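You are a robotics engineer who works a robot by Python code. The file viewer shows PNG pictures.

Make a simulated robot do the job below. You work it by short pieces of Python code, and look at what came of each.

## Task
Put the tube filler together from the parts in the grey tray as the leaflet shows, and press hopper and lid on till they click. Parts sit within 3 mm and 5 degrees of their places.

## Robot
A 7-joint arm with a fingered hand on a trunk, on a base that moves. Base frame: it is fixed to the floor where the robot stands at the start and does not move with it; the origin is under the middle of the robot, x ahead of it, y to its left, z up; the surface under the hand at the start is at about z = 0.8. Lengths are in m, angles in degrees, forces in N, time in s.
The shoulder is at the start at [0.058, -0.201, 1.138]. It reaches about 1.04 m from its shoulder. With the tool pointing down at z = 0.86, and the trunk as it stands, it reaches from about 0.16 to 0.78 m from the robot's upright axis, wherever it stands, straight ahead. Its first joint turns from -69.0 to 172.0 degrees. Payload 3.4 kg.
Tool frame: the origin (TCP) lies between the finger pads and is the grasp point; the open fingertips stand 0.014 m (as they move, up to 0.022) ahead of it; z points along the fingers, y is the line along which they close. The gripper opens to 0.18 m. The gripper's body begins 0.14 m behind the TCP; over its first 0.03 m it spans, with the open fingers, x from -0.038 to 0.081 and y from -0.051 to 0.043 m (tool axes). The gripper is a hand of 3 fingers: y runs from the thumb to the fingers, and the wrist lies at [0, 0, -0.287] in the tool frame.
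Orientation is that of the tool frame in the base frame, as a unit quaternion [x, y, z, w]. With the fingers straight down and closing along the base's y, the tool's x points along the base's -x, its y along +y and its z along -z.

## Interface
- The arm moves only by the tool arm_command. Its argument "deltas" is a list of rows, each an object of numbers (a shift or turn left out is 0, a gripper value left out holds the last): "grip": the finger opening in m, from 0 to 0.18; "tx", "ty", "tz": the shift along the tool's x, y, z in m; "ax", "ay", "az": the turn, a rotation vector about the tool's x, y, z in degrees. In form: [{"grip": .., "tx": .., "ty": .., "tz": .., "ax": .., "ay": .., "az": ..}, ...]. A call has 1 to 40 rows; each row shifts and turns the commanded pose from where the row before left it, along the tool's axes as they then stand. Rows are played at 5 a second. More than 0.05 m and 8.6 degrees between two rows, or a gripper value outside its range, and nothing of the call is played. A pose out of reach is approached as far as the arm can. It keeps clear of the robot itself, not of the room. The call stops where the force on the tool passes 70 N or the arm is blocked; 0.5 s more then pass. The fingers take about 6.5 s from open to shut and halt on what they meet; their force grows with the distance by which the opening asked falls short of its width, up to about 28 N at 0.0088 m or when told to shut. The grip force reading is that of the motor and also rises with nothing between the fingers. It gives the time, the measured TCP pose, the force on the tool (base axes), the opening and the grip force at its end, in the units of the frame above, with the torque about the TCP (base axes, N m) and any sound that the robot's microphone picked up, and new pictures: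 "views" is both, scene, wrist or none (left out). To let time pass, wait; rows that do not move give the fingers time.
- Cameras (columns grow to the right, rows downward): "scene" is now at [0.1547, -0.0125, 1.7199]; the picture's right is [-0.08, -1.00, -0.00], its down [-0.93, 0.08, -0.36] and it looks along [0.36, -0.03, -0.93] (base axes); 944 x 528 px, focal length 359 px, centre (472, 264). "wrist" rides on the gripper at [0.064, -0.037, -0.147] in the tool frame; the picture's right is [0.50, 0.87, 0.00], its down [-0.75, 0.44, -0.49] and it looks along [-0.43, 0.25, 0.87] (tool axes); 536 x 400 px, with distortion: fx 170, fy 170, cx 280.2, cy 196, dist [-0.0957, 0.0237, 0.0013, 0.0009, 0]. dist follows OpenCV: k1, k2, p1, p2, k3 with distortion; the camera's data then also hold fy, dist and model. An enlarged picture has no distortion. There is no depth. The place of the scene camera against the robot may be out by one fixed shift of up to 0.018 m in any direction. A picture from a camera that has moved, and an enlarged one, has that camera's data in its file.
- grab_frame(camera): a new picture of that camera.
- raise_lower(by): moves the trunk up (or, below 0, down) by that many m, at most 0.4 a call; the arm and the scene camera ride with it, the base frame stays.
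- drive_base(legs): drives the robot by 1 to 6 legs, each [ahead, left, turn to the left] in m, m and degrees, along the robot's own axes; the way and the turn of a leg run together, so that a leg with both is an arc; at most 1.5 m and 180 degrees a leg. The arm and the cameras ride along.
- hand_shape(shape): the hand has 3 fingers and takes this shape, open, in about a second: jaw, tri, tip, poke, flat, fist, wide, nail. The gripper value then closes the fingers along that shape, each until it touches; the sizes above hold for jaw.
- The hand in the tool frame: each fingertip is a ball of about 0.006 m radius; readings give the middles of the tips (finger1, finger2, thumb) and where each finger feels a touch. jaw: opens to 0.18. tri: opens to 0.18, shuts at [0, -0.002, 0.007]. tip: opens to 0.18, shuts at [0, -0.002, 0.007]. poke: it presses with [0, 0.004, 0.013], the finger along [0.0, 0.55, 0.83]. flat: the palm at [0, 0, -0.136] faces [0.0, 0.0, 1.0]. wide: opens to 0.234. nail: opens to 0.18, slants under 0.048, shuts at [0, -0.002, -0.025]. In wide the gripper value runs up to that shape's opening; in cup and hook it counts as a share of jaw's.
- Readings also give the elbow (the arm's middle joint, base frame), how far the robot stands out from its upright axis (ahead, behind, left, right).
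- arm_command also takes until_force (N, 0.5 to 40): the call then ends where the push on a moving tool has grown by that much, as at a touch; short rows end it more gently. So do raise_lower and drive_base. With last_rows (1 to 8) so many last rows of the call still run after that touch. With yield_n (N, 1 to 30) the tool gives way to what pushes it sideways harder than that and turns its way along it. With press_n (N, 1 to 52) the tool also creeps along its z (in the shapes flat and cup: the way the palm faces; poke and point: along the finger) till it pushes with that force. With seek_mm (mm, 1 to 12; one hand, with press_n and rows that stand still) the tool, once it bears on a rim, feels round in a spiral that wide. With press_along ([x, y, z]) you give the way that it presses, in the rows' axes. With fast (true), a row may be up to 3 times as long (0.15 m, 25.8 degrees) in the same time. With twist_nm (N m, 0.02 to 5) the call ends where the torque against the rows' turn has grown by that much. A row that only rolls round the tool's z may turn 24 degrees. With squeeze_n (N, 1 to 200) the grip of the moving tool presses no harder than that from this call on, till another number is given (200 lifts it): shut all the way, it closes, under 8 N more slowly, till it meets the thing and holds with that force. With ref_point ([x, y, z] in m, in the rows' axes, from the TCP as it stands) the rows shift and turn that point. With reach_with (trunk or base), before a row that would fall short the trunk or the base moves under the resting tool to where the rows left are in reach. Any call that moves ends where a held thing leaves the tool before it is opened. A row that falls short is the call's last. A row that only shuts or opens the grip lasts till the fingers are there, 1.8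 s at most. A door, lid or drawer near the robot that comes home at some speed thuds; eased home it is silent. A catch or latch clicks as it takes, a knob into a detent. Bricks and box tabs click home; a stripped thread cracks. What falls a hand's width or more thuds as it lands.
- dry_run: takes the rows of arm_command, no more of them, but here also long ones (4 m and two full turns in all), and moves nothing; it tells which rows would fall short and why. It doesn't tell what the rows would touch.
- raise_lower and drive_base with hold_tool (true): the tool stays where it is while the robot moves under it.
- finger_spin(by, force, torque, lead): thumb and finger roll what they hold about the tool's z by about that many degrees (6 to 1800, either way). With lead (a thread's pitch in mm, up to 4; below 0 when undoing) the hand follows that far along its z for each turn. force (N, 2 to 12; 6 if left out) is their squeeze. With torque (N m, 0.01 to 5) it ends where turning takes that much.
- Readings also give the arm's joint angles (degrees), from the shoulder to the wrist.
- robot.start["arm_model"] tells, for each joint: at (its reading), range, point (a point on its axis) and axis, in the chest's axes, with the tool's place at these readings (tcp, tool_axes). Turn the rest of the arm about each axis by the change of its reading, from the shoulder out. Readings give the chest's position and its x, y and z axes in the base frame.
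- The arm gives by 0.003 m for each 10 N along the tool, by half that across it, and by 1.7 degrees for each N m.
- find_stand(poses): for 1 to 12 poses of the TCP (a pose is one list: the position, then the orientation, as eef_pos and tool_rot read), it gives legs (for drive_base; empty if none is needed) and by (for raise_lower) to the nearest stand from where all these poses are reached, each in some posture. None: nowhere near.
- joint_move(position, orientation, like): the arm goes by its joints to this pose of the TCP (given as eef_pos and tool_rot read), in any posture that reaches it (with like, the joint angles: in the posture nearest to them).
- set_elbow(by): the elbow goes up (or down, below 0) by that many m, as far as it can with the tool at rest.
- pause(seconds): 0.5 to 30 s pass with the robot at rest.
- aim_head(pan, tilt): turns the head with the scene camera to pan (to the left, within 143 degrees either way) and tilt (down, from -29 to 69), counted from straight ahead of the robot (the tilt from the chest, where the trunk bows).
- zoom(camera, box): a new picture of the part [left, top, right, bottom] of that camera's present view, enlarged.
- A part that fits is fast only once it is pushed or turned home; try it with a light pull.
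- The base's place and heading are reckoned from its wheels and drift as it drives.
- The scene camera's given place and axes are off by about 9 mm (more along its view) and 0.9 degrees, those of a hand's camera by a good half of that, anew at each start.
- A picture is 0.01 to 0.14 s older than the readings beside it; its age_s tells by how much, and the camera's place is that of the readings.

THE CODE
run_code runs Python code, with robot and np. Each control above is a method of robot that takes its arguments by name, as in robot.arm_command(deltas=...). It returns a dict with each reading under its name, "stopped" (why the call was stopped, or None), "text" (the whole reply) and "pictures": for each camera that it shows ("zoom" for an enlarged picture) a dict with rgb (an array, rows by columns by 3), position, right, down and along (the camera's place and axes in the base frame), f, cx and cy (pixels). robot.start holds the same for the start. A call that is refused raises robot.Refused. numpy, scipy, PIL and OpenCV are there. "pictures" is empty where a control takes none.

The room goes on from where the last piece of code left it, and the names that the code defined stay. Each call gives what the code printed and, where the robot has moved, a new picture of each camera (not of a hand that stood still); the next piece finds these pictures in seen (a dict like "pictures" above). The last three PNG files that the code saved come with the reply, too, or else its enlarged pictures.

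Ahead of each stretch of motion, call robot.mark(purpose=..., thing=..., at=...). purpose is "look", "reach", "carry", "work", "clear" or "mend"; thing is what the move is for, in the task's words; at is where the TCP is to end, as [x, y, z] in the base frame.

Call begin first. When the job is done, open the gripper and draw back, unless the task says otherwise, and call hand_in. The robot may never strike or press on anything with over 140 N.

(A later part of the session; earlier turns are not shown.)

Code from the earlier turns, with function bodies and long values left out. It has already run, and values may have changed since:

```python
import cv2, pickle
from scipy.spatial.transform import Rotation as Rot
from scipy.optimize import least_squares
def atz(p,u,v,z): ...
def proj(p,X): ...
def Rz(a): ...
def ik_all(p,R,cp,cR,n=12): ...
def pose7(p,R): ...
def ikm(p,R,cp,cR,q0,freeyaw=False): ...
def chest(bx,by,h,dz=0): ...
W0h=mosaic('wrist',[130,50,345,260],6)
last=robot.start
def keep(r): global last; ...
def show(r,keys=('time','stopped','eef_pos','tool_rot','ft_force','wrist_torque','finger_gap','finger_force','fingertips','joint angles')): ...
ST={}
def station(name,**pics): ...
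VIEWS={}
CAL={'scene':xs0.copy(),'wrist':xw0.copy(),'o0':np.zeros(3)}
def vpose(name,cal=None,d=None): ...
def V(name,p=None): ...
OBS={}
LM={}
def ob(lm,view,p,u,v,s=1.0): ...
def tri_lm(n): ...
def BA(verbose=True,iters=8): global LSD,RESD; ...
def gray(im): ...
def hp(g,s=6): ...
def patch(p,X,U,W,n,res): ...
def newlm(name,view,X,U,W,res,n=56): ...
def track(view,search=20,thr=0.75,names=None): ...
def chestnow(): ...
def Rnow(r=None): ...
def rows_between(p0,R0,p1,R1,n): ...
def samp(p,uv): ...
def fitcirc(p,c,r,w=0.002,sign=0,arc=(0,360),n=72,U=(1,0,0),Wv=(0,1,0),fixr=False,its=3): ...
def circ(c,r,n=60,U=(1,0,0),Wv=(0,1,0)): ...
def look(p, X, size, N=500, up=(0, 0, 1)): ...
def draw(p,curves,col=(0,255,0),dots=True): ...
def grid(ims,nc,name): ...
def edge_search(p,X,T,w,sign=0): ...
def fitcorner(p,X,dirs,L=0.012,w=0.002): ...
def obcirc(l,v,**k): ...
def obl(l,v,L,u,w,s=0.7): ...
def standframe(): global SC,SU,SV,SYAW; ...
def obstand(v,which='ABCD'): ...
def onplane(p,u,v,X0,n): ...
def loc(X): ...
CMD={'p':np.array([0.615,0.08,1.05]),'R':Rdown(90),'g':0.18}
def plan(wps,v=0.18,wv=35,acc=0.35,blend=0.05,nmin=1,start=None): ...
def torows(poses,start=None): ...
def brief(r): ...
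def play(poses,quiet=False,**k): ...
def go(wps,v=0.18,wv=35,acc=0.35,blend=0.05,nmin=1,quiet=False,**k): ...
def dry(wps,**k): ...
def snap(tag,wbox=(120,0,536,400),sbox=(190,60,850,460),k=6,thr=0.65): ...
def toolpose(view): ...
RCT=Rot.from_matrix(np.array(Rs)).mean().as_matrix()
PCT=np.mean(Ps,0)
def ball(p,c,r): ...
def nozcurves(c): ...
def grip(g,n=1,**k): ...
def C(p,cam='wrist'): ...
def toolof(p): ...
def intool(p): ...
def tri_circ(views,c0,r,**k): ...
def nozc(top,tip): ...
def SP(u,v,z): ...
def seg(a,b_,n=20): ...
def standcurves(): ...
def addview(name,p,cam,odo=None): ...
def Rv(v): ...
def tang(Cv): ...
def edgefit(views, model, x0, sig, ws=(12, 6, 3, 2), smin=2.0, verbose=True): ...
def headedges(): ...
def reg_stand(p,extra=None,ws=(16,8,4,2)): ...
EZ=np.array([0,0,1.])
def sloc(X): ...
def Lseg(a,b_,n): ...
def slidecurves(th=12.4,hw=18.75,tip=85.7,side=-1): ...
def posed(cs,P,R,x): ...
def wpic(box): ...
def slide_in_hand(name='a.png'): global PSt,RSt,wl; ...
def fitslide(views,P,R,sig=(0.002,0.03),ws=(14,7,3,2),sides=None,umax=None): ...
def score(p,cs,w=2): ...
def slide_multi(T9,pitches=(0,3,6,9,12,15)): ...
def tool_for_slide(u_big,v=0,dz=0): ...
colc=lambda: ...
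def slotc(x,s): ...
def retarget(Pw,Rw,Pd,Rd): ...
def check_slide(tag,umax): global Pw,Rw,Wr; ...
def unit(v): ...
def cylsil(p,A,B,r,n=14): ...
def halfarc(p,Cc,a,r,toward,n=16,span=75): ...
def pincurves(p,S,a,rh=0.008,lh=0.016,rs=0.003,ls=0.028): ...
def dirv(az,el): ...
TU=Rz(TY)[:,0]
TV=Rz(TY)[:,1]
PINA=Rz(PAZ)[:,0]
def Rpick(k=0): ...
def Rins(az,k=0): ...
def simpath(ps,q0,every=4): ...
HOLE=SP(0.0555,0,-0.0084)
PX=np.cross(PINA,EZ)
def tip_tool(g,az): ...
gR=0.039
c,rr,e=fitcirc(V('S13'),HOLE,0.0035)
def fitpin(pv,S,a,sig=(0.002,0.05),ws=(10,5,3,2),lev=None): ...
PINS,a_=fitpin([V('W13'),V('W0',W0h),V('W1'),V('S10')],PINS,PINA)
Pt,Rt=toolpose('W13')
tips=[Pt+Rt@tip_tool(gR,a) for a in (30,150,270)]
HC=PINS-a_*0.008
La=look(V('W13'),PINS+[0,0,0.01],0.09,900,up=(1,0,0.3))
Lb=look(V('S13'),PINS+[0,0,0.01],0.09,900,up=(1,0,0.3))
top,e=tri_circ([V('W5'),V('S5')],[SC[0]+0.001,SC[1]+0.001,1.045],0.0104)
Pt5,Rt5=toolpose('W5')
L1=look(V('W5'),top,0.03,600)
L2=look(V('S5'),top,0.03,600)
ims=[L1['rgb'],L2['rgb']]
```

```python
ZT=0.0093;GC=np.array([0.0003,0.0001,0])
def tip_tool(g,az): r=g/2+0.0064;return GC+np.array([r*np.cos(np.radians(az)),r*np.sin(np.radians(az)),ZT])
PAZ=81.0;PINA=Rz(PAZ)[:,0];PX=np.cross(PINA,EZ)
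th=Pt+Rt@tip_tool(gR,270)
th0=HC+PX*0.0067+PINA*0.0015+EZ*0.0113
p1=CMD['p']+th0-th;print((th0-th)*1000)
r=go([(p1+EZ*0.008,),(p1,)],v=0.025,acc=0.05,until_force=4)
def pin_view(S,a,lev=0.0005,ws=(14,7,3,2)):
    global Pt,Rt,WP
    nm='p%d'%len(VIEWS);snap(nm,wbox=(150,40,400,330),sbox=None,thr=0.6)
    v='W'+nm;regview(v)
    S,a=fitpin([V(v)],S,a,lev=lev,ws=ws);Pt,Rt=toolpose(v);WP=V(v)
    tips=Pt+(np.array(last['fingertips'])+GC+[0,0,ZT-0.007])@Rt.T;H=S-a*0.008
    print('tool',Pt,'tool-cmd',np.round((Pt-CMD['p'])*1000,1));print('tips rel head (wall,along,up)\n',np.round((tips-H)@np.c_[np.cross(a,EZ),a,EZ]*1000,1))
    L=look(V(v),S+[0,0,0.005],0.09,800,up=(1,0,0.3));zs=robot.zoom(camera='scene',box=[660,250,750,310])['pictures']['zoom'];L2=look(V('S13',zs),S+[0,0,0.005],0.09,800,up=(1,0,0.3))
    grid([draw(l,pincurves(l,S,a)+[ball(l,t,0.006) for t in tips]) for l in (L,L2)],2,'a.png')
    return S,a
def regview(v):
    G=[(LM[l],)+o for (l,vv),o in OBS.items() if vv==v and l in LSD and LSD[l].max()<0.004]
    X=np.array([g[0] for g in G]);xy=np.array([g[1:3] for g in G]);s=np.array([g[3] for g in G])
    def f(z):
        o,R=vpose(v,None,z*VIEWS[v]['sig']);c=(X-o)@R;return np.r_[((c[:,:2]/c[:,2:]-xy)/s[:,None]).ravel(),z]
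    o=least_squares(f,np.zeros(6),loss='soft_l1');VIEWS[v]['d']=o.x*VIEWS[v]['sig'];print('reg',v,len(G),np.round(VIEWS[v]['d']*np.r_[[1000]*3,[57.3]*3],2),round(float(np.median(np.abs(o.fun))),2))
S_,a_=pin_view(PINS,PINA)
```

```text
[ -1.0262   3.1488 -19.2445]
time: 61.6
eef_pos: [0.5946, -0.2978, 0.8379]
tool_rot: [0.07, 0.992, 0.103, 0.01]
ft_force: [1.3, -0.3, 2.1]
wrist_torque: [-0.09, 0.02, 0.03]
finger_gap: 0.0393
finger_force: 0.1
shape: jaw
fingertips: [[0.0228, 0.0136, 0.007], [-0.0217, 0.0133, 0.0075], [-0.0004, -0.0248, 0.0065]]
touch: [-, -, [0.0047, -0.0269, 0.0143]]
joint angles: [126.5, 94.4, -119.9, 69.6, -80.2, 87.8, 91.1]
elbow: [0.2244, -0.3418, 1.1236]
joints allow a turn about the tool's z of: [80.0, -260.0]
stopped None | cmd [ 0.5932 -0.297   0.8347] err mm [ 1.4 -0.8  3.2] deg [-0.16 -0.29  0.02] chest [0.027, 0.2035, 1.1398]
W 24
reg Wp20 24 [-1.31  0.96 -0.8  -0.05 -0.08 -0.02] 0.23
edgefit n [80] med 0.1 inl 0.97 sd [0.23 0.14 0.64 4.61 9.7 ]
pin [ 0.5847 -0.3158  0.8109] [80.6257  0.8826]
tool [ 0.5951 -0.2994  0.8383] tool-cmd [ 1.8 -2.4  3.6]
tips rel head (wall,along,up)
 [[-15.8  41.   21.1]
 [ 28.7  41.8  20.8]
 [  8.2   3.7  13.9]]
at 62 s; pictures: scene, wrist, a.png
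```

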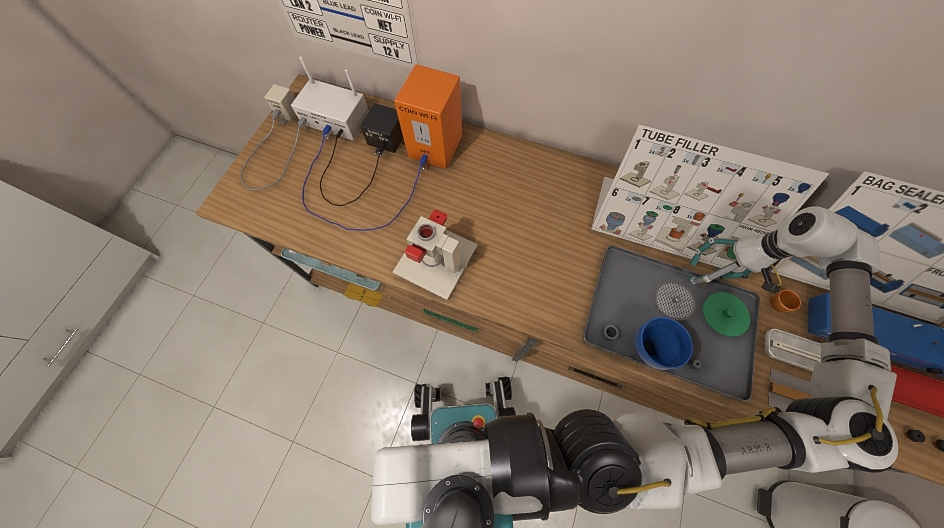

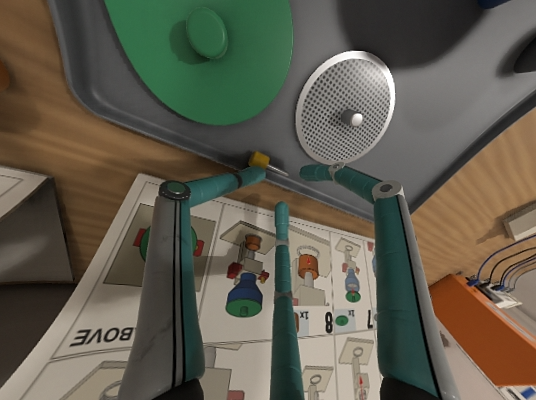

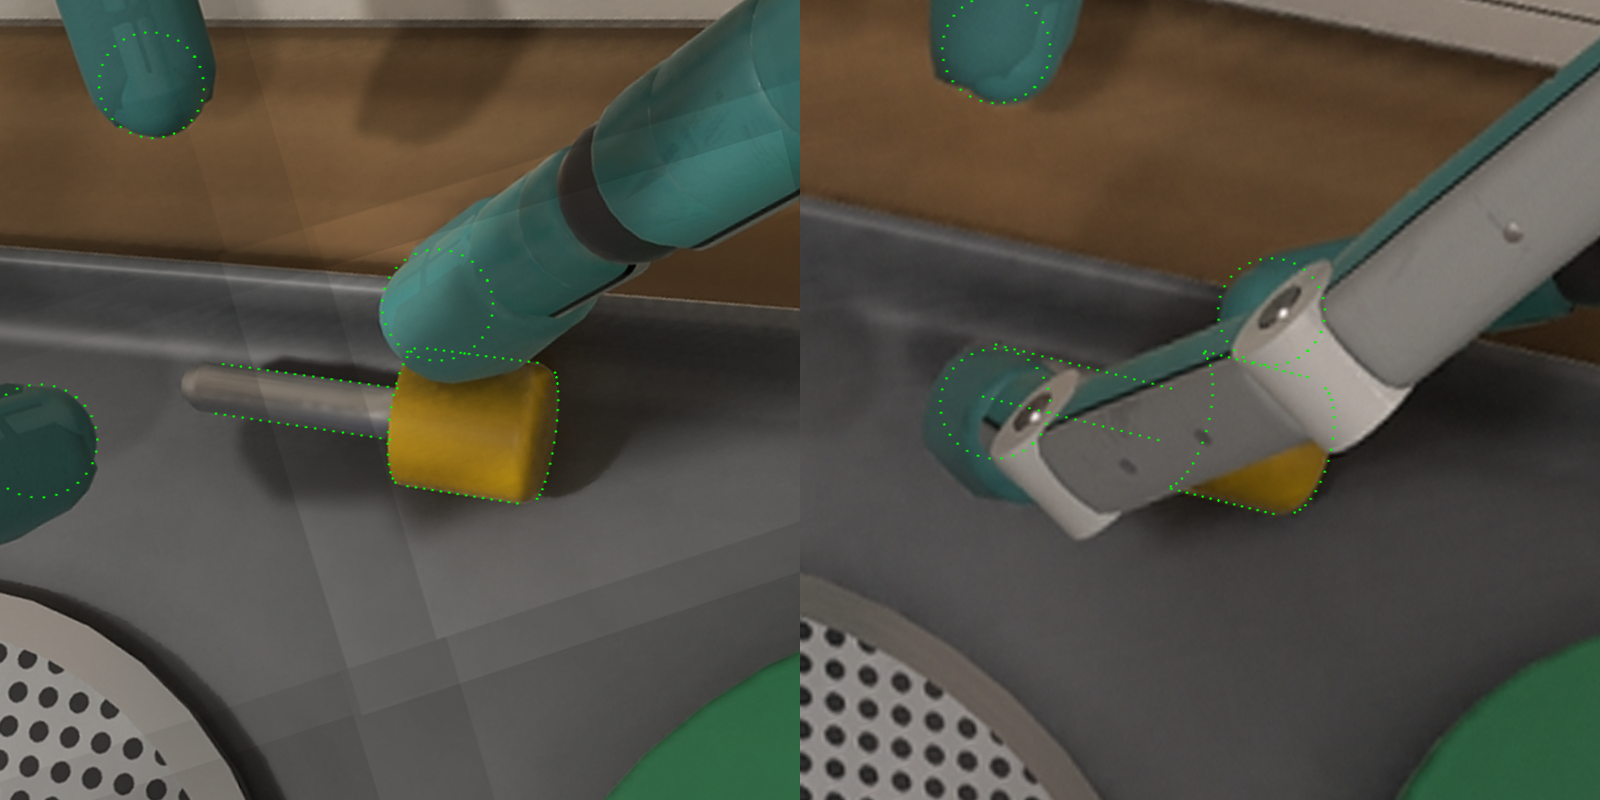

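```python
p0=CMD['p'].copy();rho=0.015;f0=np.radians(-33)
t=np.linspace(0,1,17)[1:];t=t*t*(3-2*t);fs=f0+(np.radians(36)-f0)*t
ps=[(p0-PX*rho*((f-f0)+np.sin(f)-np.sin(f0))+EZ*(rho*(np.cos(f)-np.cos(f0))+0.0003*s),CMD['R'],CMD['g']) for f,s in zip(fs,t)]
robot.mark(purpose='work',thing='pin',at=[float(a) for a in ps[-1][0]])
r=play(ps)
S_,a_=pin_view(PINS-PX*0.017,PINA,ws=(24,12,6,3,2))
print('moved',(S_-PINS)@PX)
```

```text
time: 65.2
eef_pos: [0.5599, -0.2927, 0.8383]
tool_rot: [0.071, 0.992, 0.102, 0.01]
ft_force: [0.0, 0.1, 4.7]
wrist_torque: [-0.15, 0.01, -0.04]
finger_gap: 0.0387
finger_force: 0.1
shape: jaw
fingertips: [[0.0228, 0.0136, 0.007], [-0.0217, 0.0133, 0.0075], [-0.0004, -0.0248, 0.0065]]
touch: [-, -, [-0.0048, -0.0266, 0.0134]]
joint angles: [130.1, 100.6, -118.7, 77.3, -84.9, 91.0, 94.1]
elbow: [0.1899, -0.3496, 1.1027]
joints allow a turn about the tool's z of: [80.0, -260.0]
stopped None | cmd [ 0.5586 -0.2915  0.8346] err mm [ 1.3 -1.2  3.7] deg [-0.28 -0.27 -0.1 ] chest [0.0258, 0.204, 1.1395]
W 22
reg Wp21 22 [-1.05  1.02  0.08 -0.03 -0.09 -0.08] 0.23
edgefit n [27] med 0.58 inl 0.67 sd [ 4.03  1.46  9.52 11.96  4.99]
pin [ 0.5891 -0.3031  0.7523] [71.8623 -0.0031]
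tool [ 0.56   -0.2936  0.8385] tool-cmd [ 1.4 -2.1  3.9]
tips rel head (wall,along,up)
 [[-56.   19.1  79.8]
 [-12.1  26.6  79.4]
 [-26.6 -14.   72.6]]
moved 0.001587699721515843
at 65 s; pictures: scene, wrist, a.png
```

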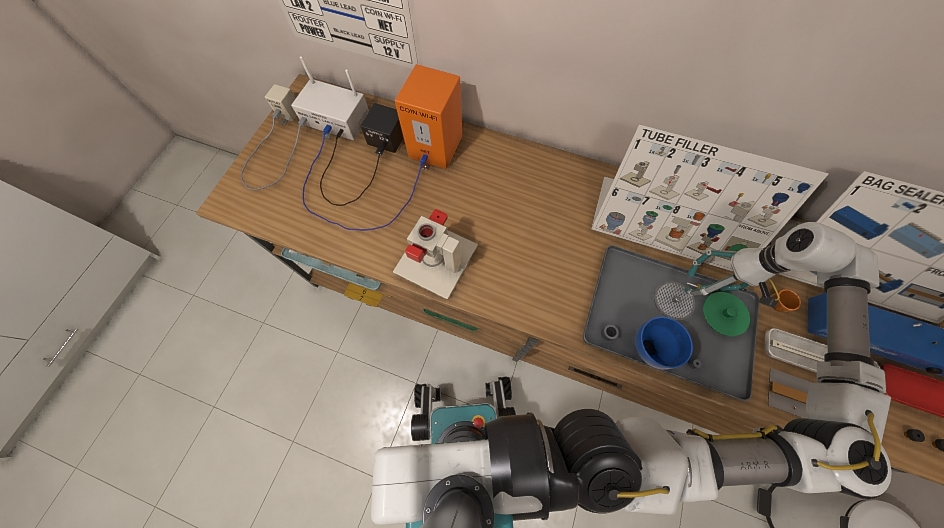

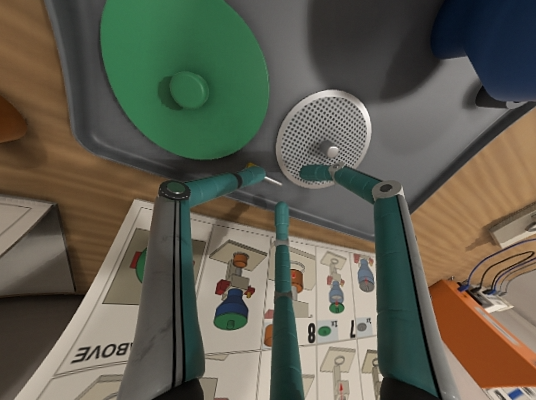

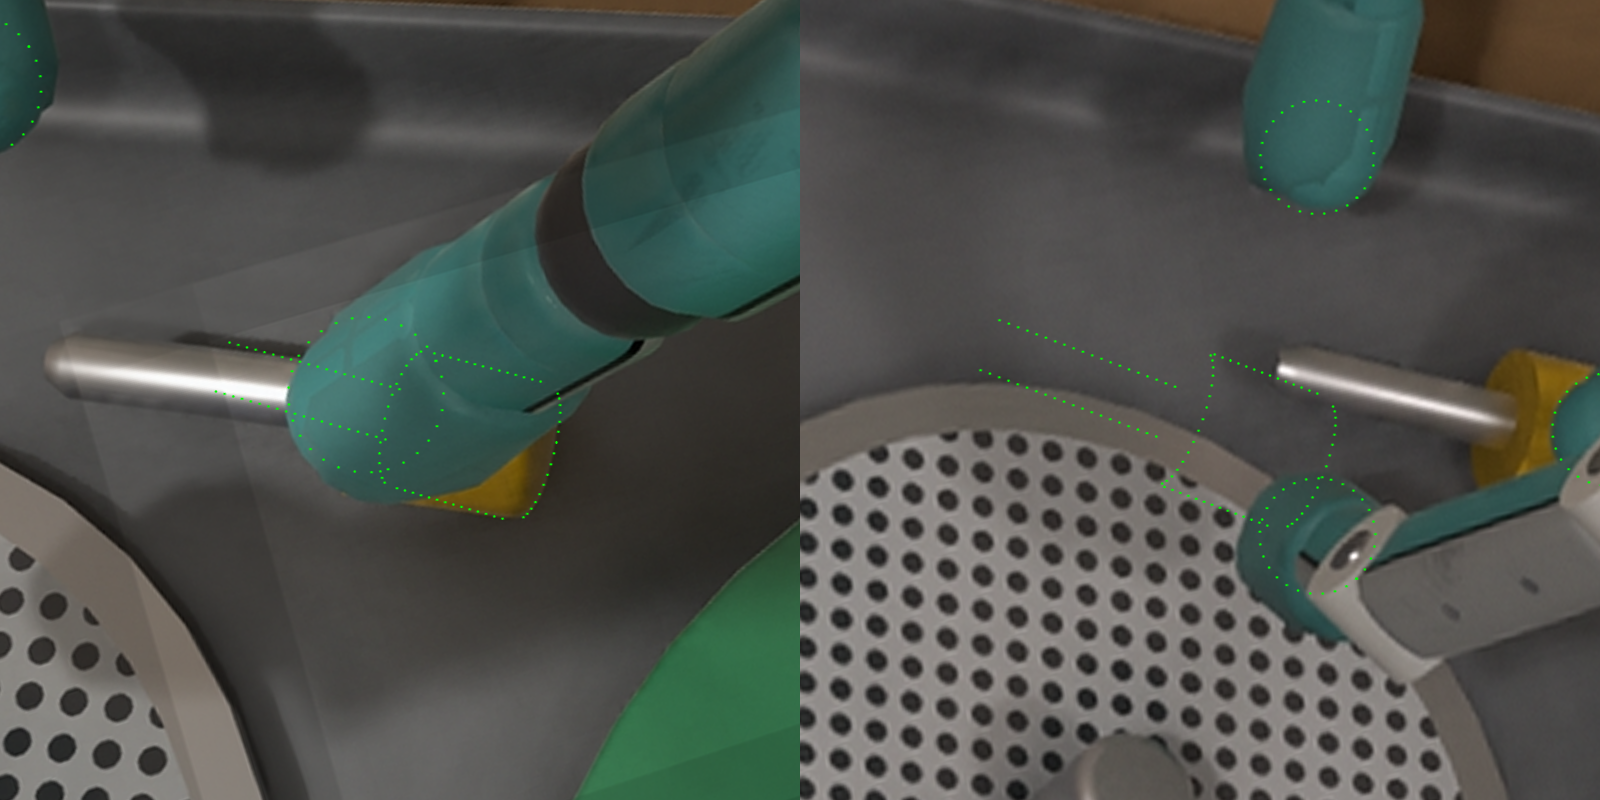

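```python
def edgefit(views,model,x0,sig,ws=(12,6,3,2),smin=2.0,verbose=True):
    x0=np.array(x0,float);x=x0.copy();sig=np.array(sig,float)
    for w in ws:
        data=[];fs=max(0.6,w/4)
        for k,p in enumerate(views):
            cs=model(x,k);X=np.vstack(cs);T=np.vstack([tang(c) for c in cs])
            uv,nr,off,s=edge_search(p,X,T,w);H,Wd=p['rgb'].shape[:2]
            ok=(s>smin)&(uv[:,0]>3)&(uv[:,1]>3)&(uv[:,0]<Wd-3)&(uv[:,1]<H-3)&(np.abs(off)<w-0.1)
            for sg in(-4,4):
                col=samp(p,uv+nr*(off+sg)[:,None]);ok&=~((col[:,1]>col[:,0]*1.35)&(col[:,2]>col[:,0]*1.25)&(col[:,2]<col[:,1]*1.15)&(col[:,2]>col[:,1]*0.8))
            data.append((uv+nr*off[:,None],nr,ok))
        def f(z):
            xx=x0+z*sig
            e=np.concatenate([(((proj(p,np.vstack(model(xx,k)))-d[0])*d[1]).sum(1))[d[2]] for k,(p,d) in enumerate(zip(views,data))])/fs
            return np.r_[0.5*np.sign(e)*np.sqrt(np.log1p(e*e)),z]
        o=least_squares(f,(x-x0)/sig);x=x0+o.x*sig
    sd=np.sqrt(np.diag(np.linalg.pinv(o.jac.T@o.jac)))*sig;e=np.sqrt(np.expm1((2*o.fun[:-len(x)])**2))*fs
    if verbose: print('edgefit n',[int(d[2].sum()) for d in data],'med',round(float(np.median(e)),2),'inl',round(float((e<1).mean()),2),'sd',np.round(sd*1000,2))
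    return x,sd
def scene_now(box=(640,130,830,320)):
    nm='s%d'%len(VIEWS);snap(nm,wbox=None,sbox=box);regview('S'+nm);return V('S'+nm)
SPv=scene_now()
S_,a_=fitpin([WP,SPv],PINS-PX*0.018,PINA,lev=0.0003,ws=(8,4,3,2));print('moved',(S_-PINS)@PX)
tips=Pt+(np.array(last['fingertips'])+GC+[0,0,ZT-0.007])@Rt.T;H=S_-a_*0.008;print(np.round((tips-H)@np.c_[np.cross(a_,EZ),a_,EZ]*1000,1))
# finger joints at this opening, from the wrist view
Tw=intool(ST['13']['W']);Lf=look(Tw,np.array([0.03,0.018,-0.025]),0.13,900,up=-Tw['down'])
grid([draw(look(l,S_,0.09,900,up=(1,0,0.3)),pincurves(l,S_,a_)) for l in (SPv,)]+[Lf['rgb']],2,'a.png')
```

```text
S 62
reg Ss22 62 [ 0.02 -0.04 -0.04 -0.   -0.01  0.  ] 0.06
edgefit n [23, 32] med 0.3 inl 0.71 sd [0.19 0.15 0.24 9.42 4.95]
pin [ 0.5671 -0.3125  0.811 ] [81.5737 -0.0071]
moved -0.018647142251657717
[[-33.   40.8  21.1]
 [ 11.5  40.9  20.7]
 [ -9.5   3.2  13.9]]
at 65 s; pictures: a.png
```

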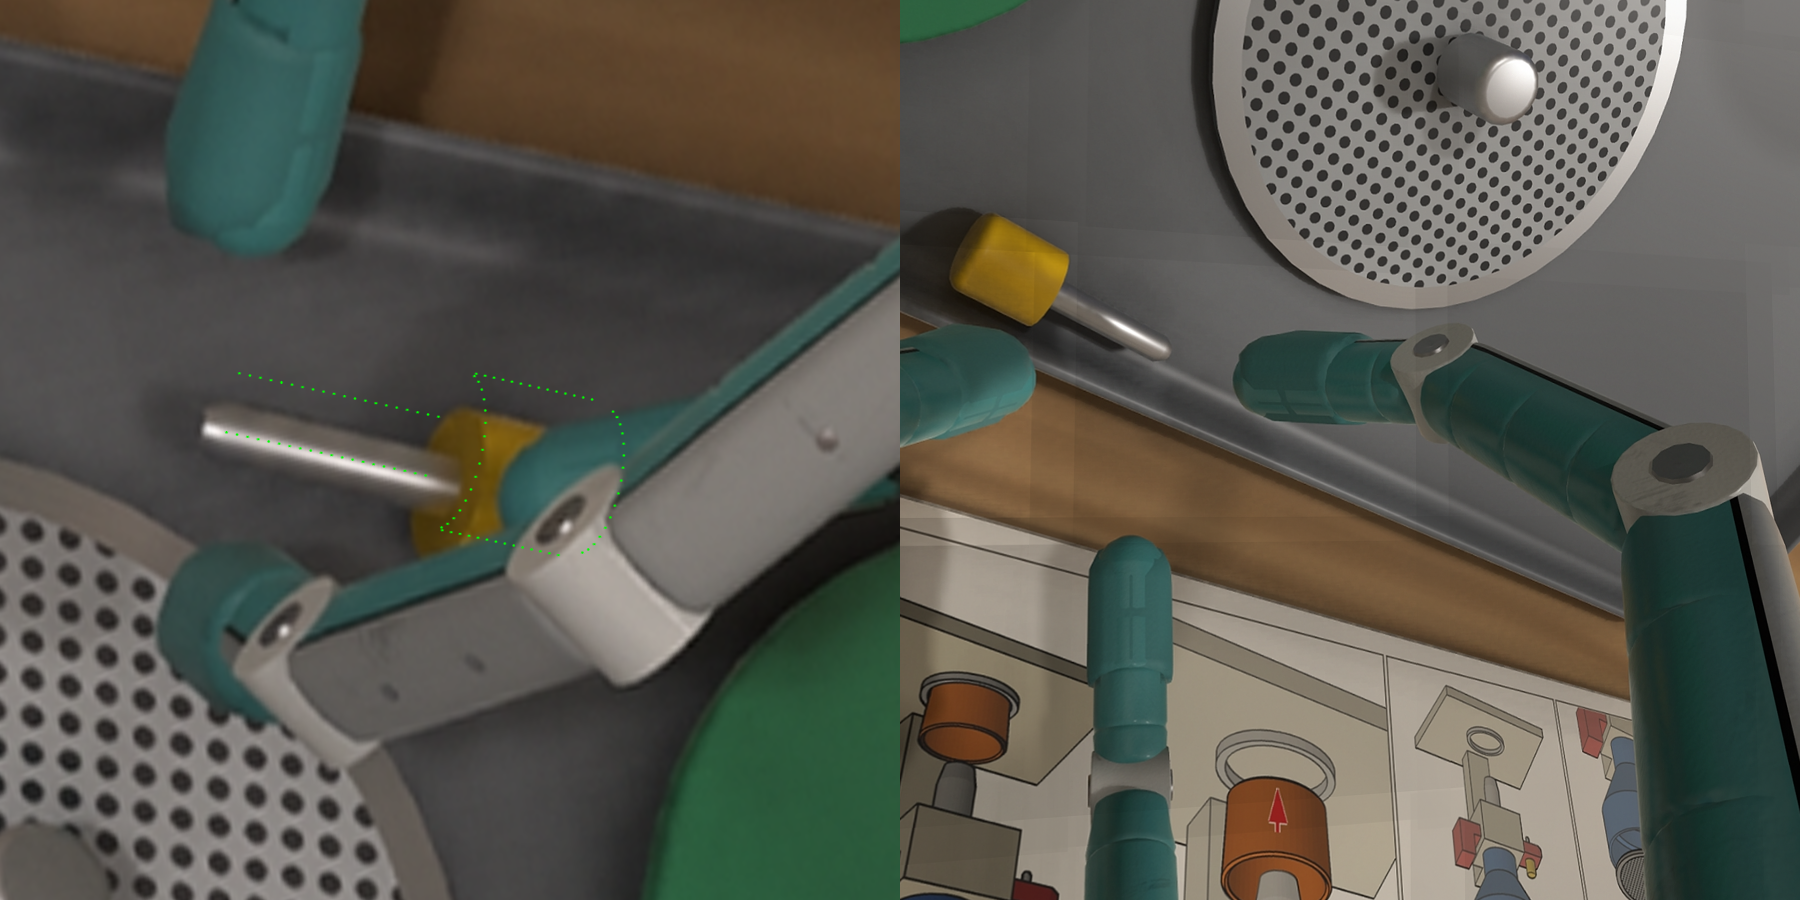

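```python
p0=CMD['p'].copy();R0=CMD['R'].copy()
ps=[(p0+EZ*z,R0,CMD['g']) for z in (0.0005,0.0012,0.002,0.003,0.004,0.0055,0.0075)]
OFFP=np.array([0.0014,-0.0028,0.002])   # seen minus commanded, here
Hn=PINS-PX*0.0205-PINA*0.008
gP=0.031
RP=Rv([0.15,0.2,0])@Rpick(0)
hov=Hn+PINA*0.0+EZ*(0.019+ZT)-OFFP
ps+=plan([(hov,RP,gP)],v=0.05,wv=15,acc=0.15,start=dict(p=ps[-1][0],R=R0,g=CMD['g']))
print(hov-p0,len(ps));print(np.round([(p+R@tip_tool(g,270)+OFFP-Hn)@np.c_[PX,PINA,EZ]*1000 for p,R,g in ps],1))
robot.mark(purpose='reach',thing='pin',at=[float(a) for a in hov-EZ*0.017])
r=play(ps)
S_,a_=pin_view(Hn+PINA*0.008,PINA,ws=(20,10,5,3,2));print('moved',(S_-PINS)@PX)
```

```text
[ 0.004  -0.0264  0.0028] 13
[[ -8.    2.1  11.5]
 [ -8.    2.1  12.2]
 [ -8.    2.1  13. ]
 [ -8.    2.1  14. ]
 [ -8.    2.1  15. ]
 [ -8.    2.1  16.5]
 [ -8.    2.1  18.5]
 [ -7.5   0.5  18.6]
 [ -6.   -4.3  18.8]
 [ -4.2 -10.   18.9]
 [ -2.4 -15.6  19. ]
 [ -0.8 -20.2  19. ]
 [ -0.3 -21.8  19. ]]
time: 68.6
eef_pos: [0.5633, -0.3201, 0.8387]
tool_rot: [0.08, 0.997, 0.0, 0.0]
ft_force: [-0.2, -0.2, 0.0]
wrist_torque: [-0.01, -0.01, 0.01]
finger_gap: 0.0306
finger_force: 0.0
shape: jaw
fingertips: [[0.0197, 0.0112, 0.0071], [-0.0189, 0.011, 0.0066], [0.0, -0.0221, 0.0072]]
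joint angles: [127.5, 97.8, -115.7, 79.6, -95.0, 93.2, 99.2]
elbow: [0.2027, -0.3477, 1.1107]
joints allow a turn about the tool's z of: [70.0, -270.0]
stopped None | cmd [ 0.5625 -0.3179  0.8374] err mm [ 0.8 -2.2  1.3] deg [-0.15 -0.2  -0.18] chest [0.0261, 0.2026, 1.1399]
W 16
reg Wp23 16 [-0.39 -0.36  0.33  0.   -0.05 -0.02] 0.21
edgefit n [21] med 0.52 inl 0.76 sd [0.24 0.16 0.49 8.25 4.92]
pin [ 0.566  -0.3131  0.8111] [81.6879 -0.0008]
tool [ 0.5649 -0.32    0.8391] tool-cmd [ 2.4 -2.2  1.8]
tips rel head (wall,along,up)
 [[-19.9  12.5  18.6]
 [ 18.7  11.8  19.2]
 [ -0.6 -21.1  18.6]]
moved -0.019695523707238795
at 69 s; pictures: scene, wrist, a.png
```

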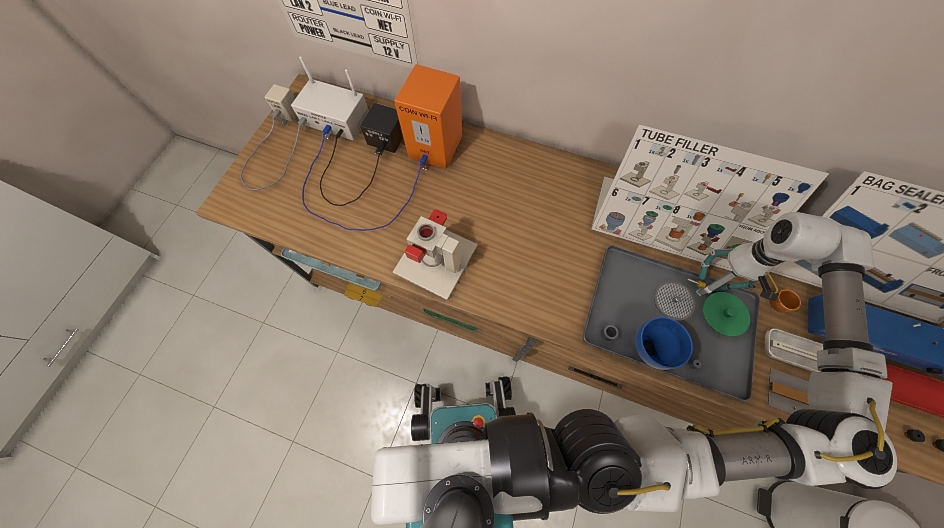

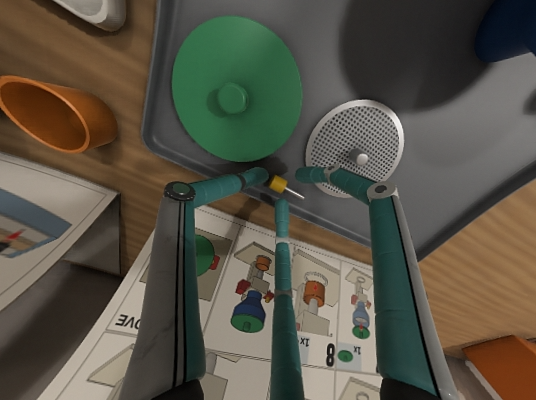

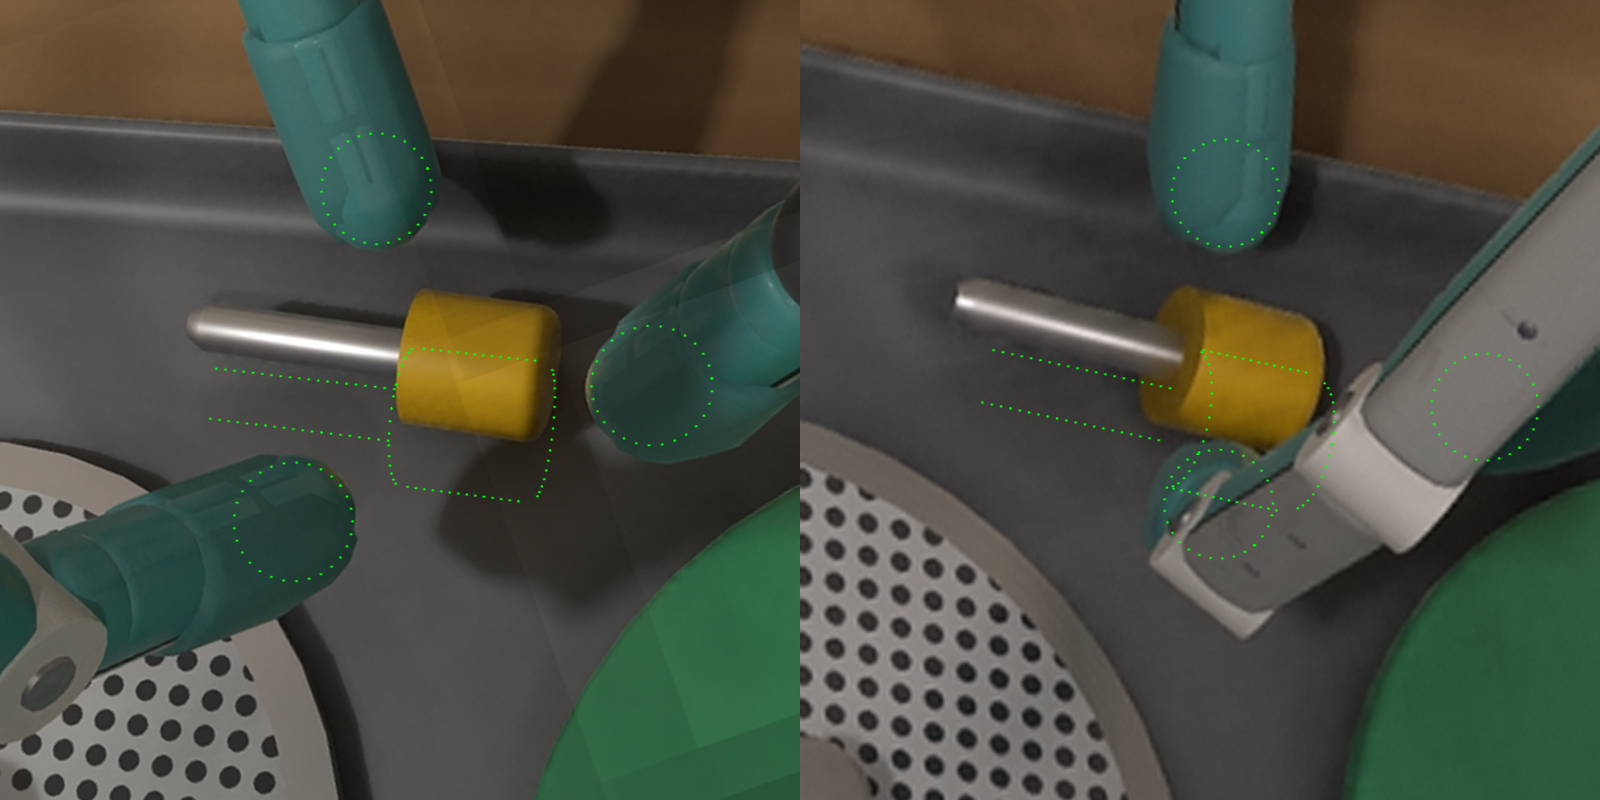

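```python
def yellow(p):
    im=np.asarray(p['rgb']).astype(float);m=(im[...,0]>50)&(im[...,2]<0.3*im[...,0])&(im[...,1]>0.62*im[...,0])&(im[...,1]<0.95*im[...,0])
    n,lab,st,cen=cv2.connectedComponentsWithStats(m.astype(np.uint8));k=1+st[1:,4].argmax();return cen[k]+0.5
vW=[v for v in VIEWS if v.startswith('Wp')][-1]
def pin_now(v=None):
    z=V(v or vW,robot.zoom(camera='wrist',box=[237,150,325,216])['pictures']['zoom']);H=atz(z,*yellow(z),0.811)
    S,a=fitpin([z],H+PINA*0.008,PINA,lev=0.0002,ws=(10,5,3,2));print('moved',round((S-PINS)@PX*1000,2));return S,a
L=look(WP,S_,0.06,500);H=atz(L,*yellow(L),0.811);S1_,a1_=fitpin([WP],H+PINA*0.008,PINA,lev=0.0002);print('then',(S1_-PINS)@PX*1000)
S_,a_=pin_now()
r=keep(robot.pause(seconds=0.5));print(r['time'])
S_,a_=pin_now()
```

```text
edgefit n [94] med 0.2 inl 0.97 sd [0.09 0.06 0.19 3.47 4.46]
pin [ 0.5737 -0.3135  0.8109] [79.7333  0.1497]
then -11.999882162977775
edgefit n [93] med 0.17 inl 0.99 sd [0.09 0.06 0.19 3.4  4.49]
pin [ 0.5737 -0.3135  0.8109] [79.7431  0.1599]
moved -12.01
69.1
edgefit n [95] med 0.18 inl 0.97 sd [0.09 0.06 0.19 3.36 4.47]
pin [ 0.5737 -0.3136  0.8109] [79.724   0.1392]
moved -11.97
at 69 s; pictures: scene, wrist, 897_zoom.png, 899_zoom.png
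```

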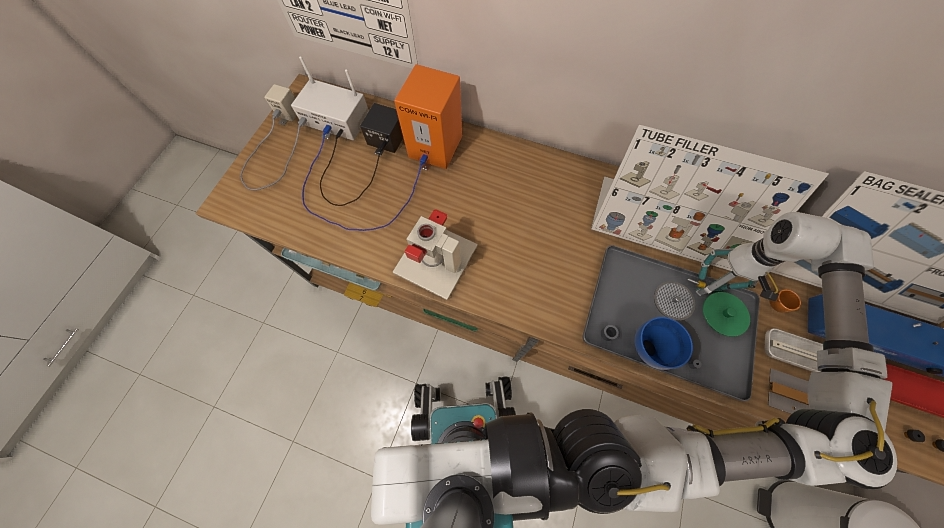

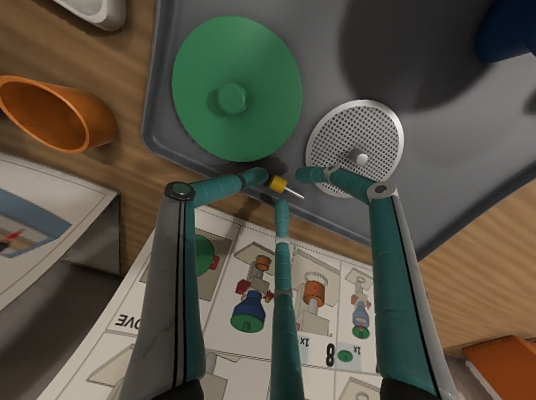

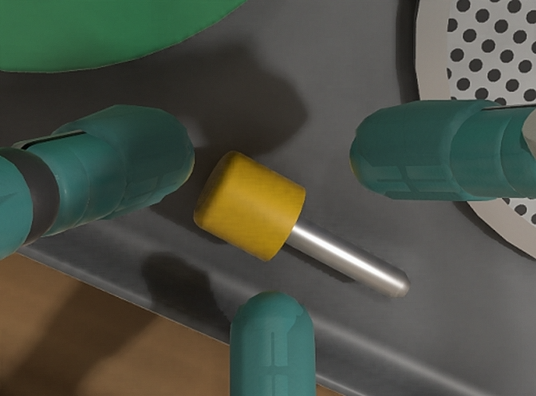

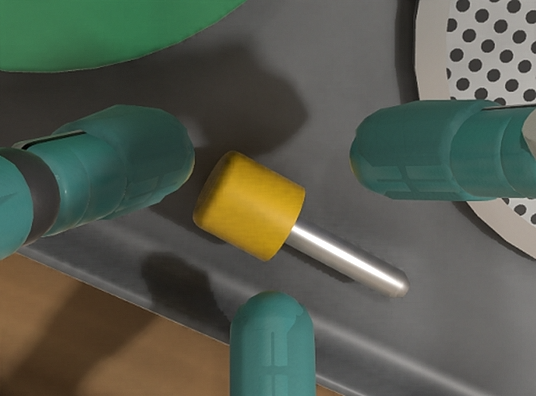

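```python
PAZ=79.7;PINA=Rz(PAZ)[:,0];PX=np.cross(PINA,EZ);H=S_-PINA*0.008
OFFP=Pt-CMD['p'];print(OFFP)
RP=Rv([0.15,0.2,0.15])@Rpick(0);R8=Rv(-8*np.cross(EZ,PINA))@RP
def cmd_for_thumb(x,y,z,R): return H+(PX*x+PINA*y+EZ*z)/1000-R@tip_tool(gP,270)-OFFP
f0=np.radians(-38);x0_=-15*np.sin(f0);z0_=15.3+15*(np.cos(f0)-1)
c0=cmd_for_thumb(x0_,2,z0_,R8)
ps=plan([(cmd_for_thumb(x0_,2,20,R8),R8),(c0,)],v=0.04,wv=15,acc=0.1,blend=0.004)
t=np.linspace(0,1,11)[1:];t=t*t*(3-2*t);fs=f0+(np.radians(-2)-f0)*t
ps+=[(c0-PX*rho*((f-f0)+np.sin(f)-np.sin(f0))+EZ*rho*(np.cos(f)-np.cos(f0)),R8,gP) for f in fs]
pe=ps[-1][0];ps+=[(pe,R8,gP)]+[(pe+EZ*z,R8,gP) for z in (0.0005,0.0013,0.0025,0.004)]
hov=H-PX*0.0095+EZ*(0.019+ZT)-OFFP
ps+=plan([(hov,RP)],v=0.05,wv=15,acc=0.15,start=dict(p=ps[-1][0],R=R8,g=gP))
print(len(ps))
robot.mark(purpose='work',thing='pin',at=[float(a) for a in hov])
r=play(ps)
def pin_view2():
    global Pt,Rt,WP,vW
    nm='p%d'%len(VIEWS);snap(nm,wbox=(150,40,400,330),sbox=None,thr=0.6);vW='W'+nm;regview(vW);WP=V(vW)
    L=look(WP,H,0.07,500);Hh=atz(L,*yellow(L),0.811)
    S,a=fitpin([WP],Hh+PINA*0.008,PINA,lev=0.0002);Pt,Rt=toolpose(vW)
    tips=Pt+(np.array(last['fingertips'])+GC+[0,0,ZT-0.007])@Rt.T;Hh=S-a*0.008
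    print('moved',(S-PINS)@PX*1000,'tool-cmd',np.round((Pt-CMD['p'])*1000,1),np.degrees(Rot.from_matrix(Rt@Rpick(0).T).as_rotvec()));print('tips rel head (wall,along,up)\n',np.round((tips-Hh)@np.c_[np.cross(a,EZ),a,EZ]*1000,1))
    L=look(WP,S+[0,0,0.005],0.09,800,up=(1,0,0.3));zs=robot.zoom(camera='scene',box=[660,250,750,310])['pictures']['zoom'];L2=look(V('S13',zs),S+[0,0,0.005],0.09,800,up=(1,0,0.3))
    grid([draw(l,pincurves(l,S,a)+[ball(l,t,0.006) for t in tips]) for l in (L,L2)],2,'a.png');return S,a
S_,a_=pin_view2()
```

```text
[ 0.0024 -0.0022  0.0018]
27
time: 74.8
eef_pos: [0.5618, -0.3176, 0.8399]
tool_rot: [0.089, 0.996, 0.004, -0.002]
ft_force: [-0.5, 0.0, 0.0]
wrist_torque: [-0.02, -0.01, -0.03]
finger_gap: 0.0301
finger_force: 0.0
shape: jaw
fingertips: [[0.0197, 0.0112, 0.0071], [-0.0189, 0.011, 0.0066], [0.0001, -0.0222, 0.0088]]
joint angles: [129.1, 98.2, -116.7, 79.8, -95.1, 93.9, 100.2]
elbow: [0.2018, -0.3473, 1.1107]
joints allow a turn about the tool's z of: [70.0, -270.0]
stopped None | cmd [ 0.5606 -0.3176  0.8375] err mm [1.2 0.  2.4] deg [ 0.33 -0.01 -0.06] chest [0.026, 0.2025, 1.1402]
W 16
reg Wp24 16 [-0.5   0.58  0.54 -0.01 -0.07 -0.07] 0.28
edgefit n [94] med 0.18 inl 0.97 sd [0.09 0.06 0.19 3.36 4.46]
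pin [ 0.5712 -0.3129  0.8109] [79.7758  0.139 ]
moved -14.532497497781945 tool-cmd [ 1.3 -1.5  2.7] [0.2174 0.2274 0.0777]
tips rel head (wall,along,up)
 [[-28.2  11.6  19.9]
 [ 10.4  11.4  20.3]
 [ -8.6 -21.8  18.1]]
at 75 s; pictures: scene, wrist, a.png
```

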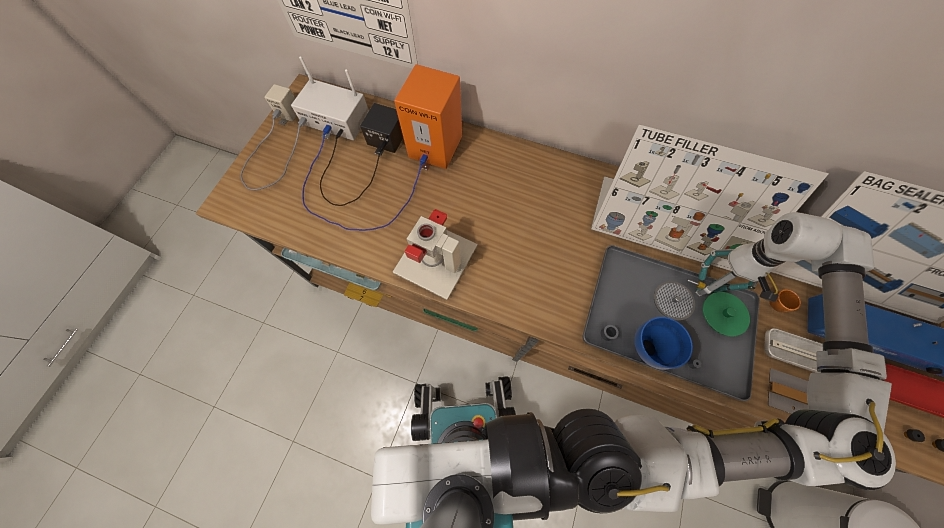

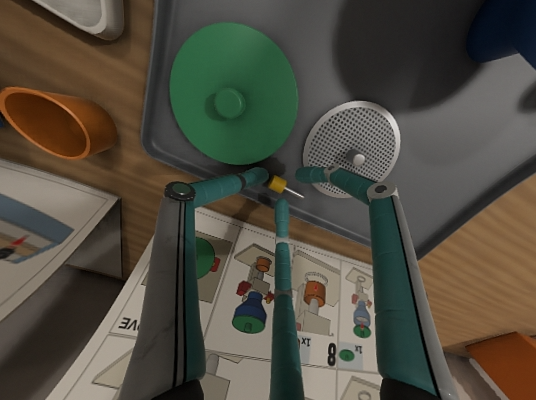

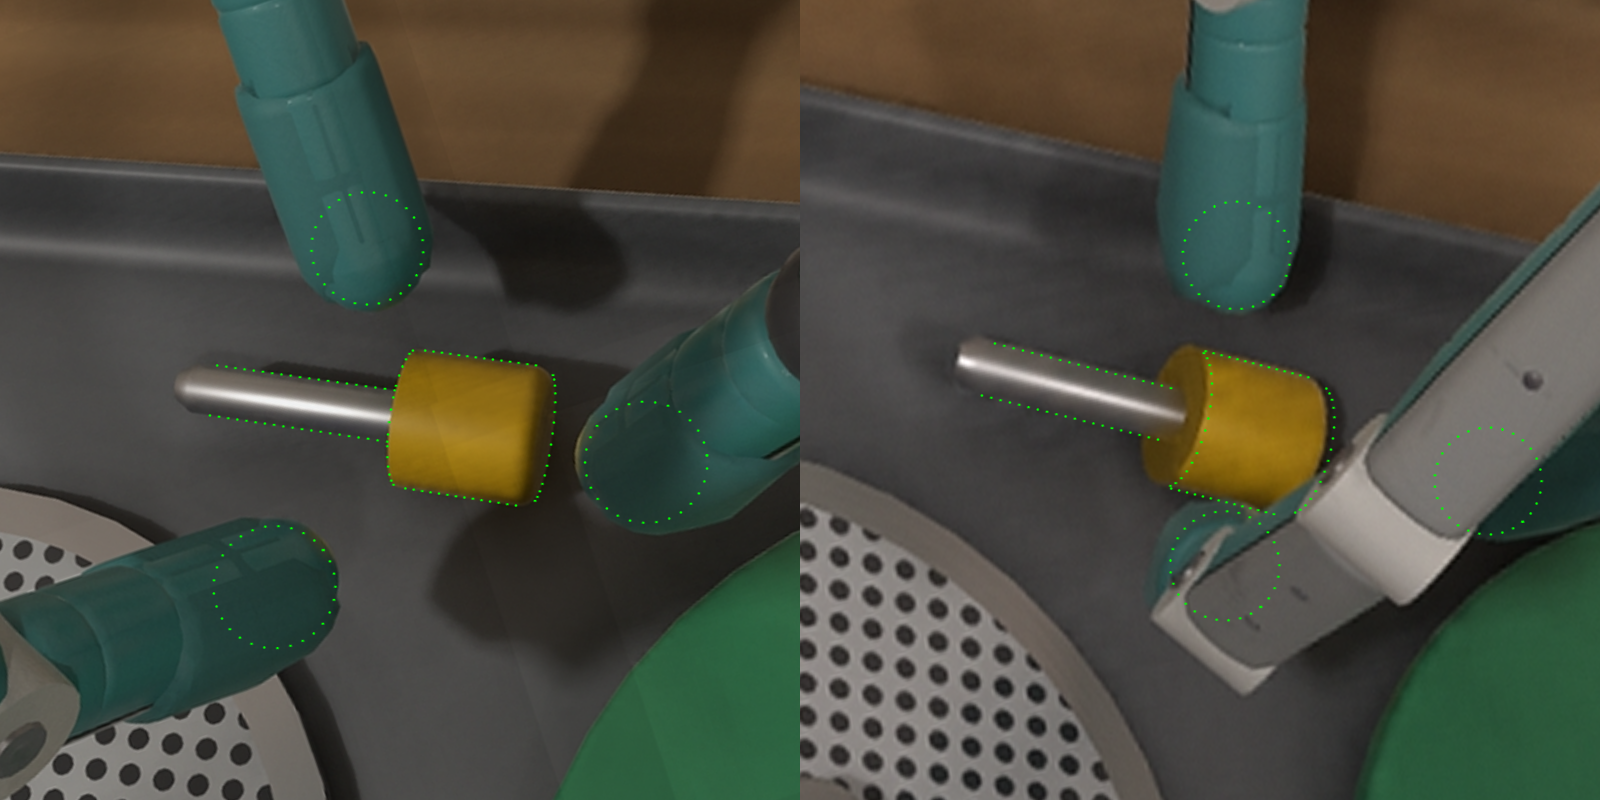

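```python
vs=[V('W13'),V('W0',W0h),V('S10'),V('Wp21')]
def fit_disc(vs,c,r,ws=(10,5,3,2),sig=0.003):
    x,sd=edgefit(vs,lambda x,k:[circ(x[:3],x[3],120)],list(c)+[r],[sig]*4,ws=ws);print(np.round(x,4));return x
HC0=PINS-Rz(81.9)[:,0]*0.008
def frompx(u,v,z): return HC0*[1,1,0]+TU*(0.05-v*0.00025)+TV*(0.30-u*0.00025)+[0,0,z]
LID=fit_disc(vs,frompx(1483,484,0.813),0.059,ws=(20,10,5,3,2))
SIEVE=fit_disc(vs+[V('W1')],frompx(965,527,0.806)+[0.002,0,0],0.052,ws=(20,10,5,3,2))
ims=[]
for c in (LID,SIEVE):
    for p in vs[:3]: ims.append(draw(look(p,c[:3],0.14,620),[circ(c[:3],c[3],90)],col=(255,0,0)))
grid(ims,3,'a.png')
```

```text
edgefit n [76, 109, 119, 62] med 0.39 inl 0.91 sd [0.03 0.03 0.1  0.03]
[ 0.5049 -0.3847  0.8128  0.0586]
edgefit n [120, 120, 120, 109, 120] med 0.2 inl 0.94 sd [0.02 0.03 0.04 0.02]
[ 0.5121 -0.2547  0.8072  0.0534]
at 75 s; pictures: a.png
```

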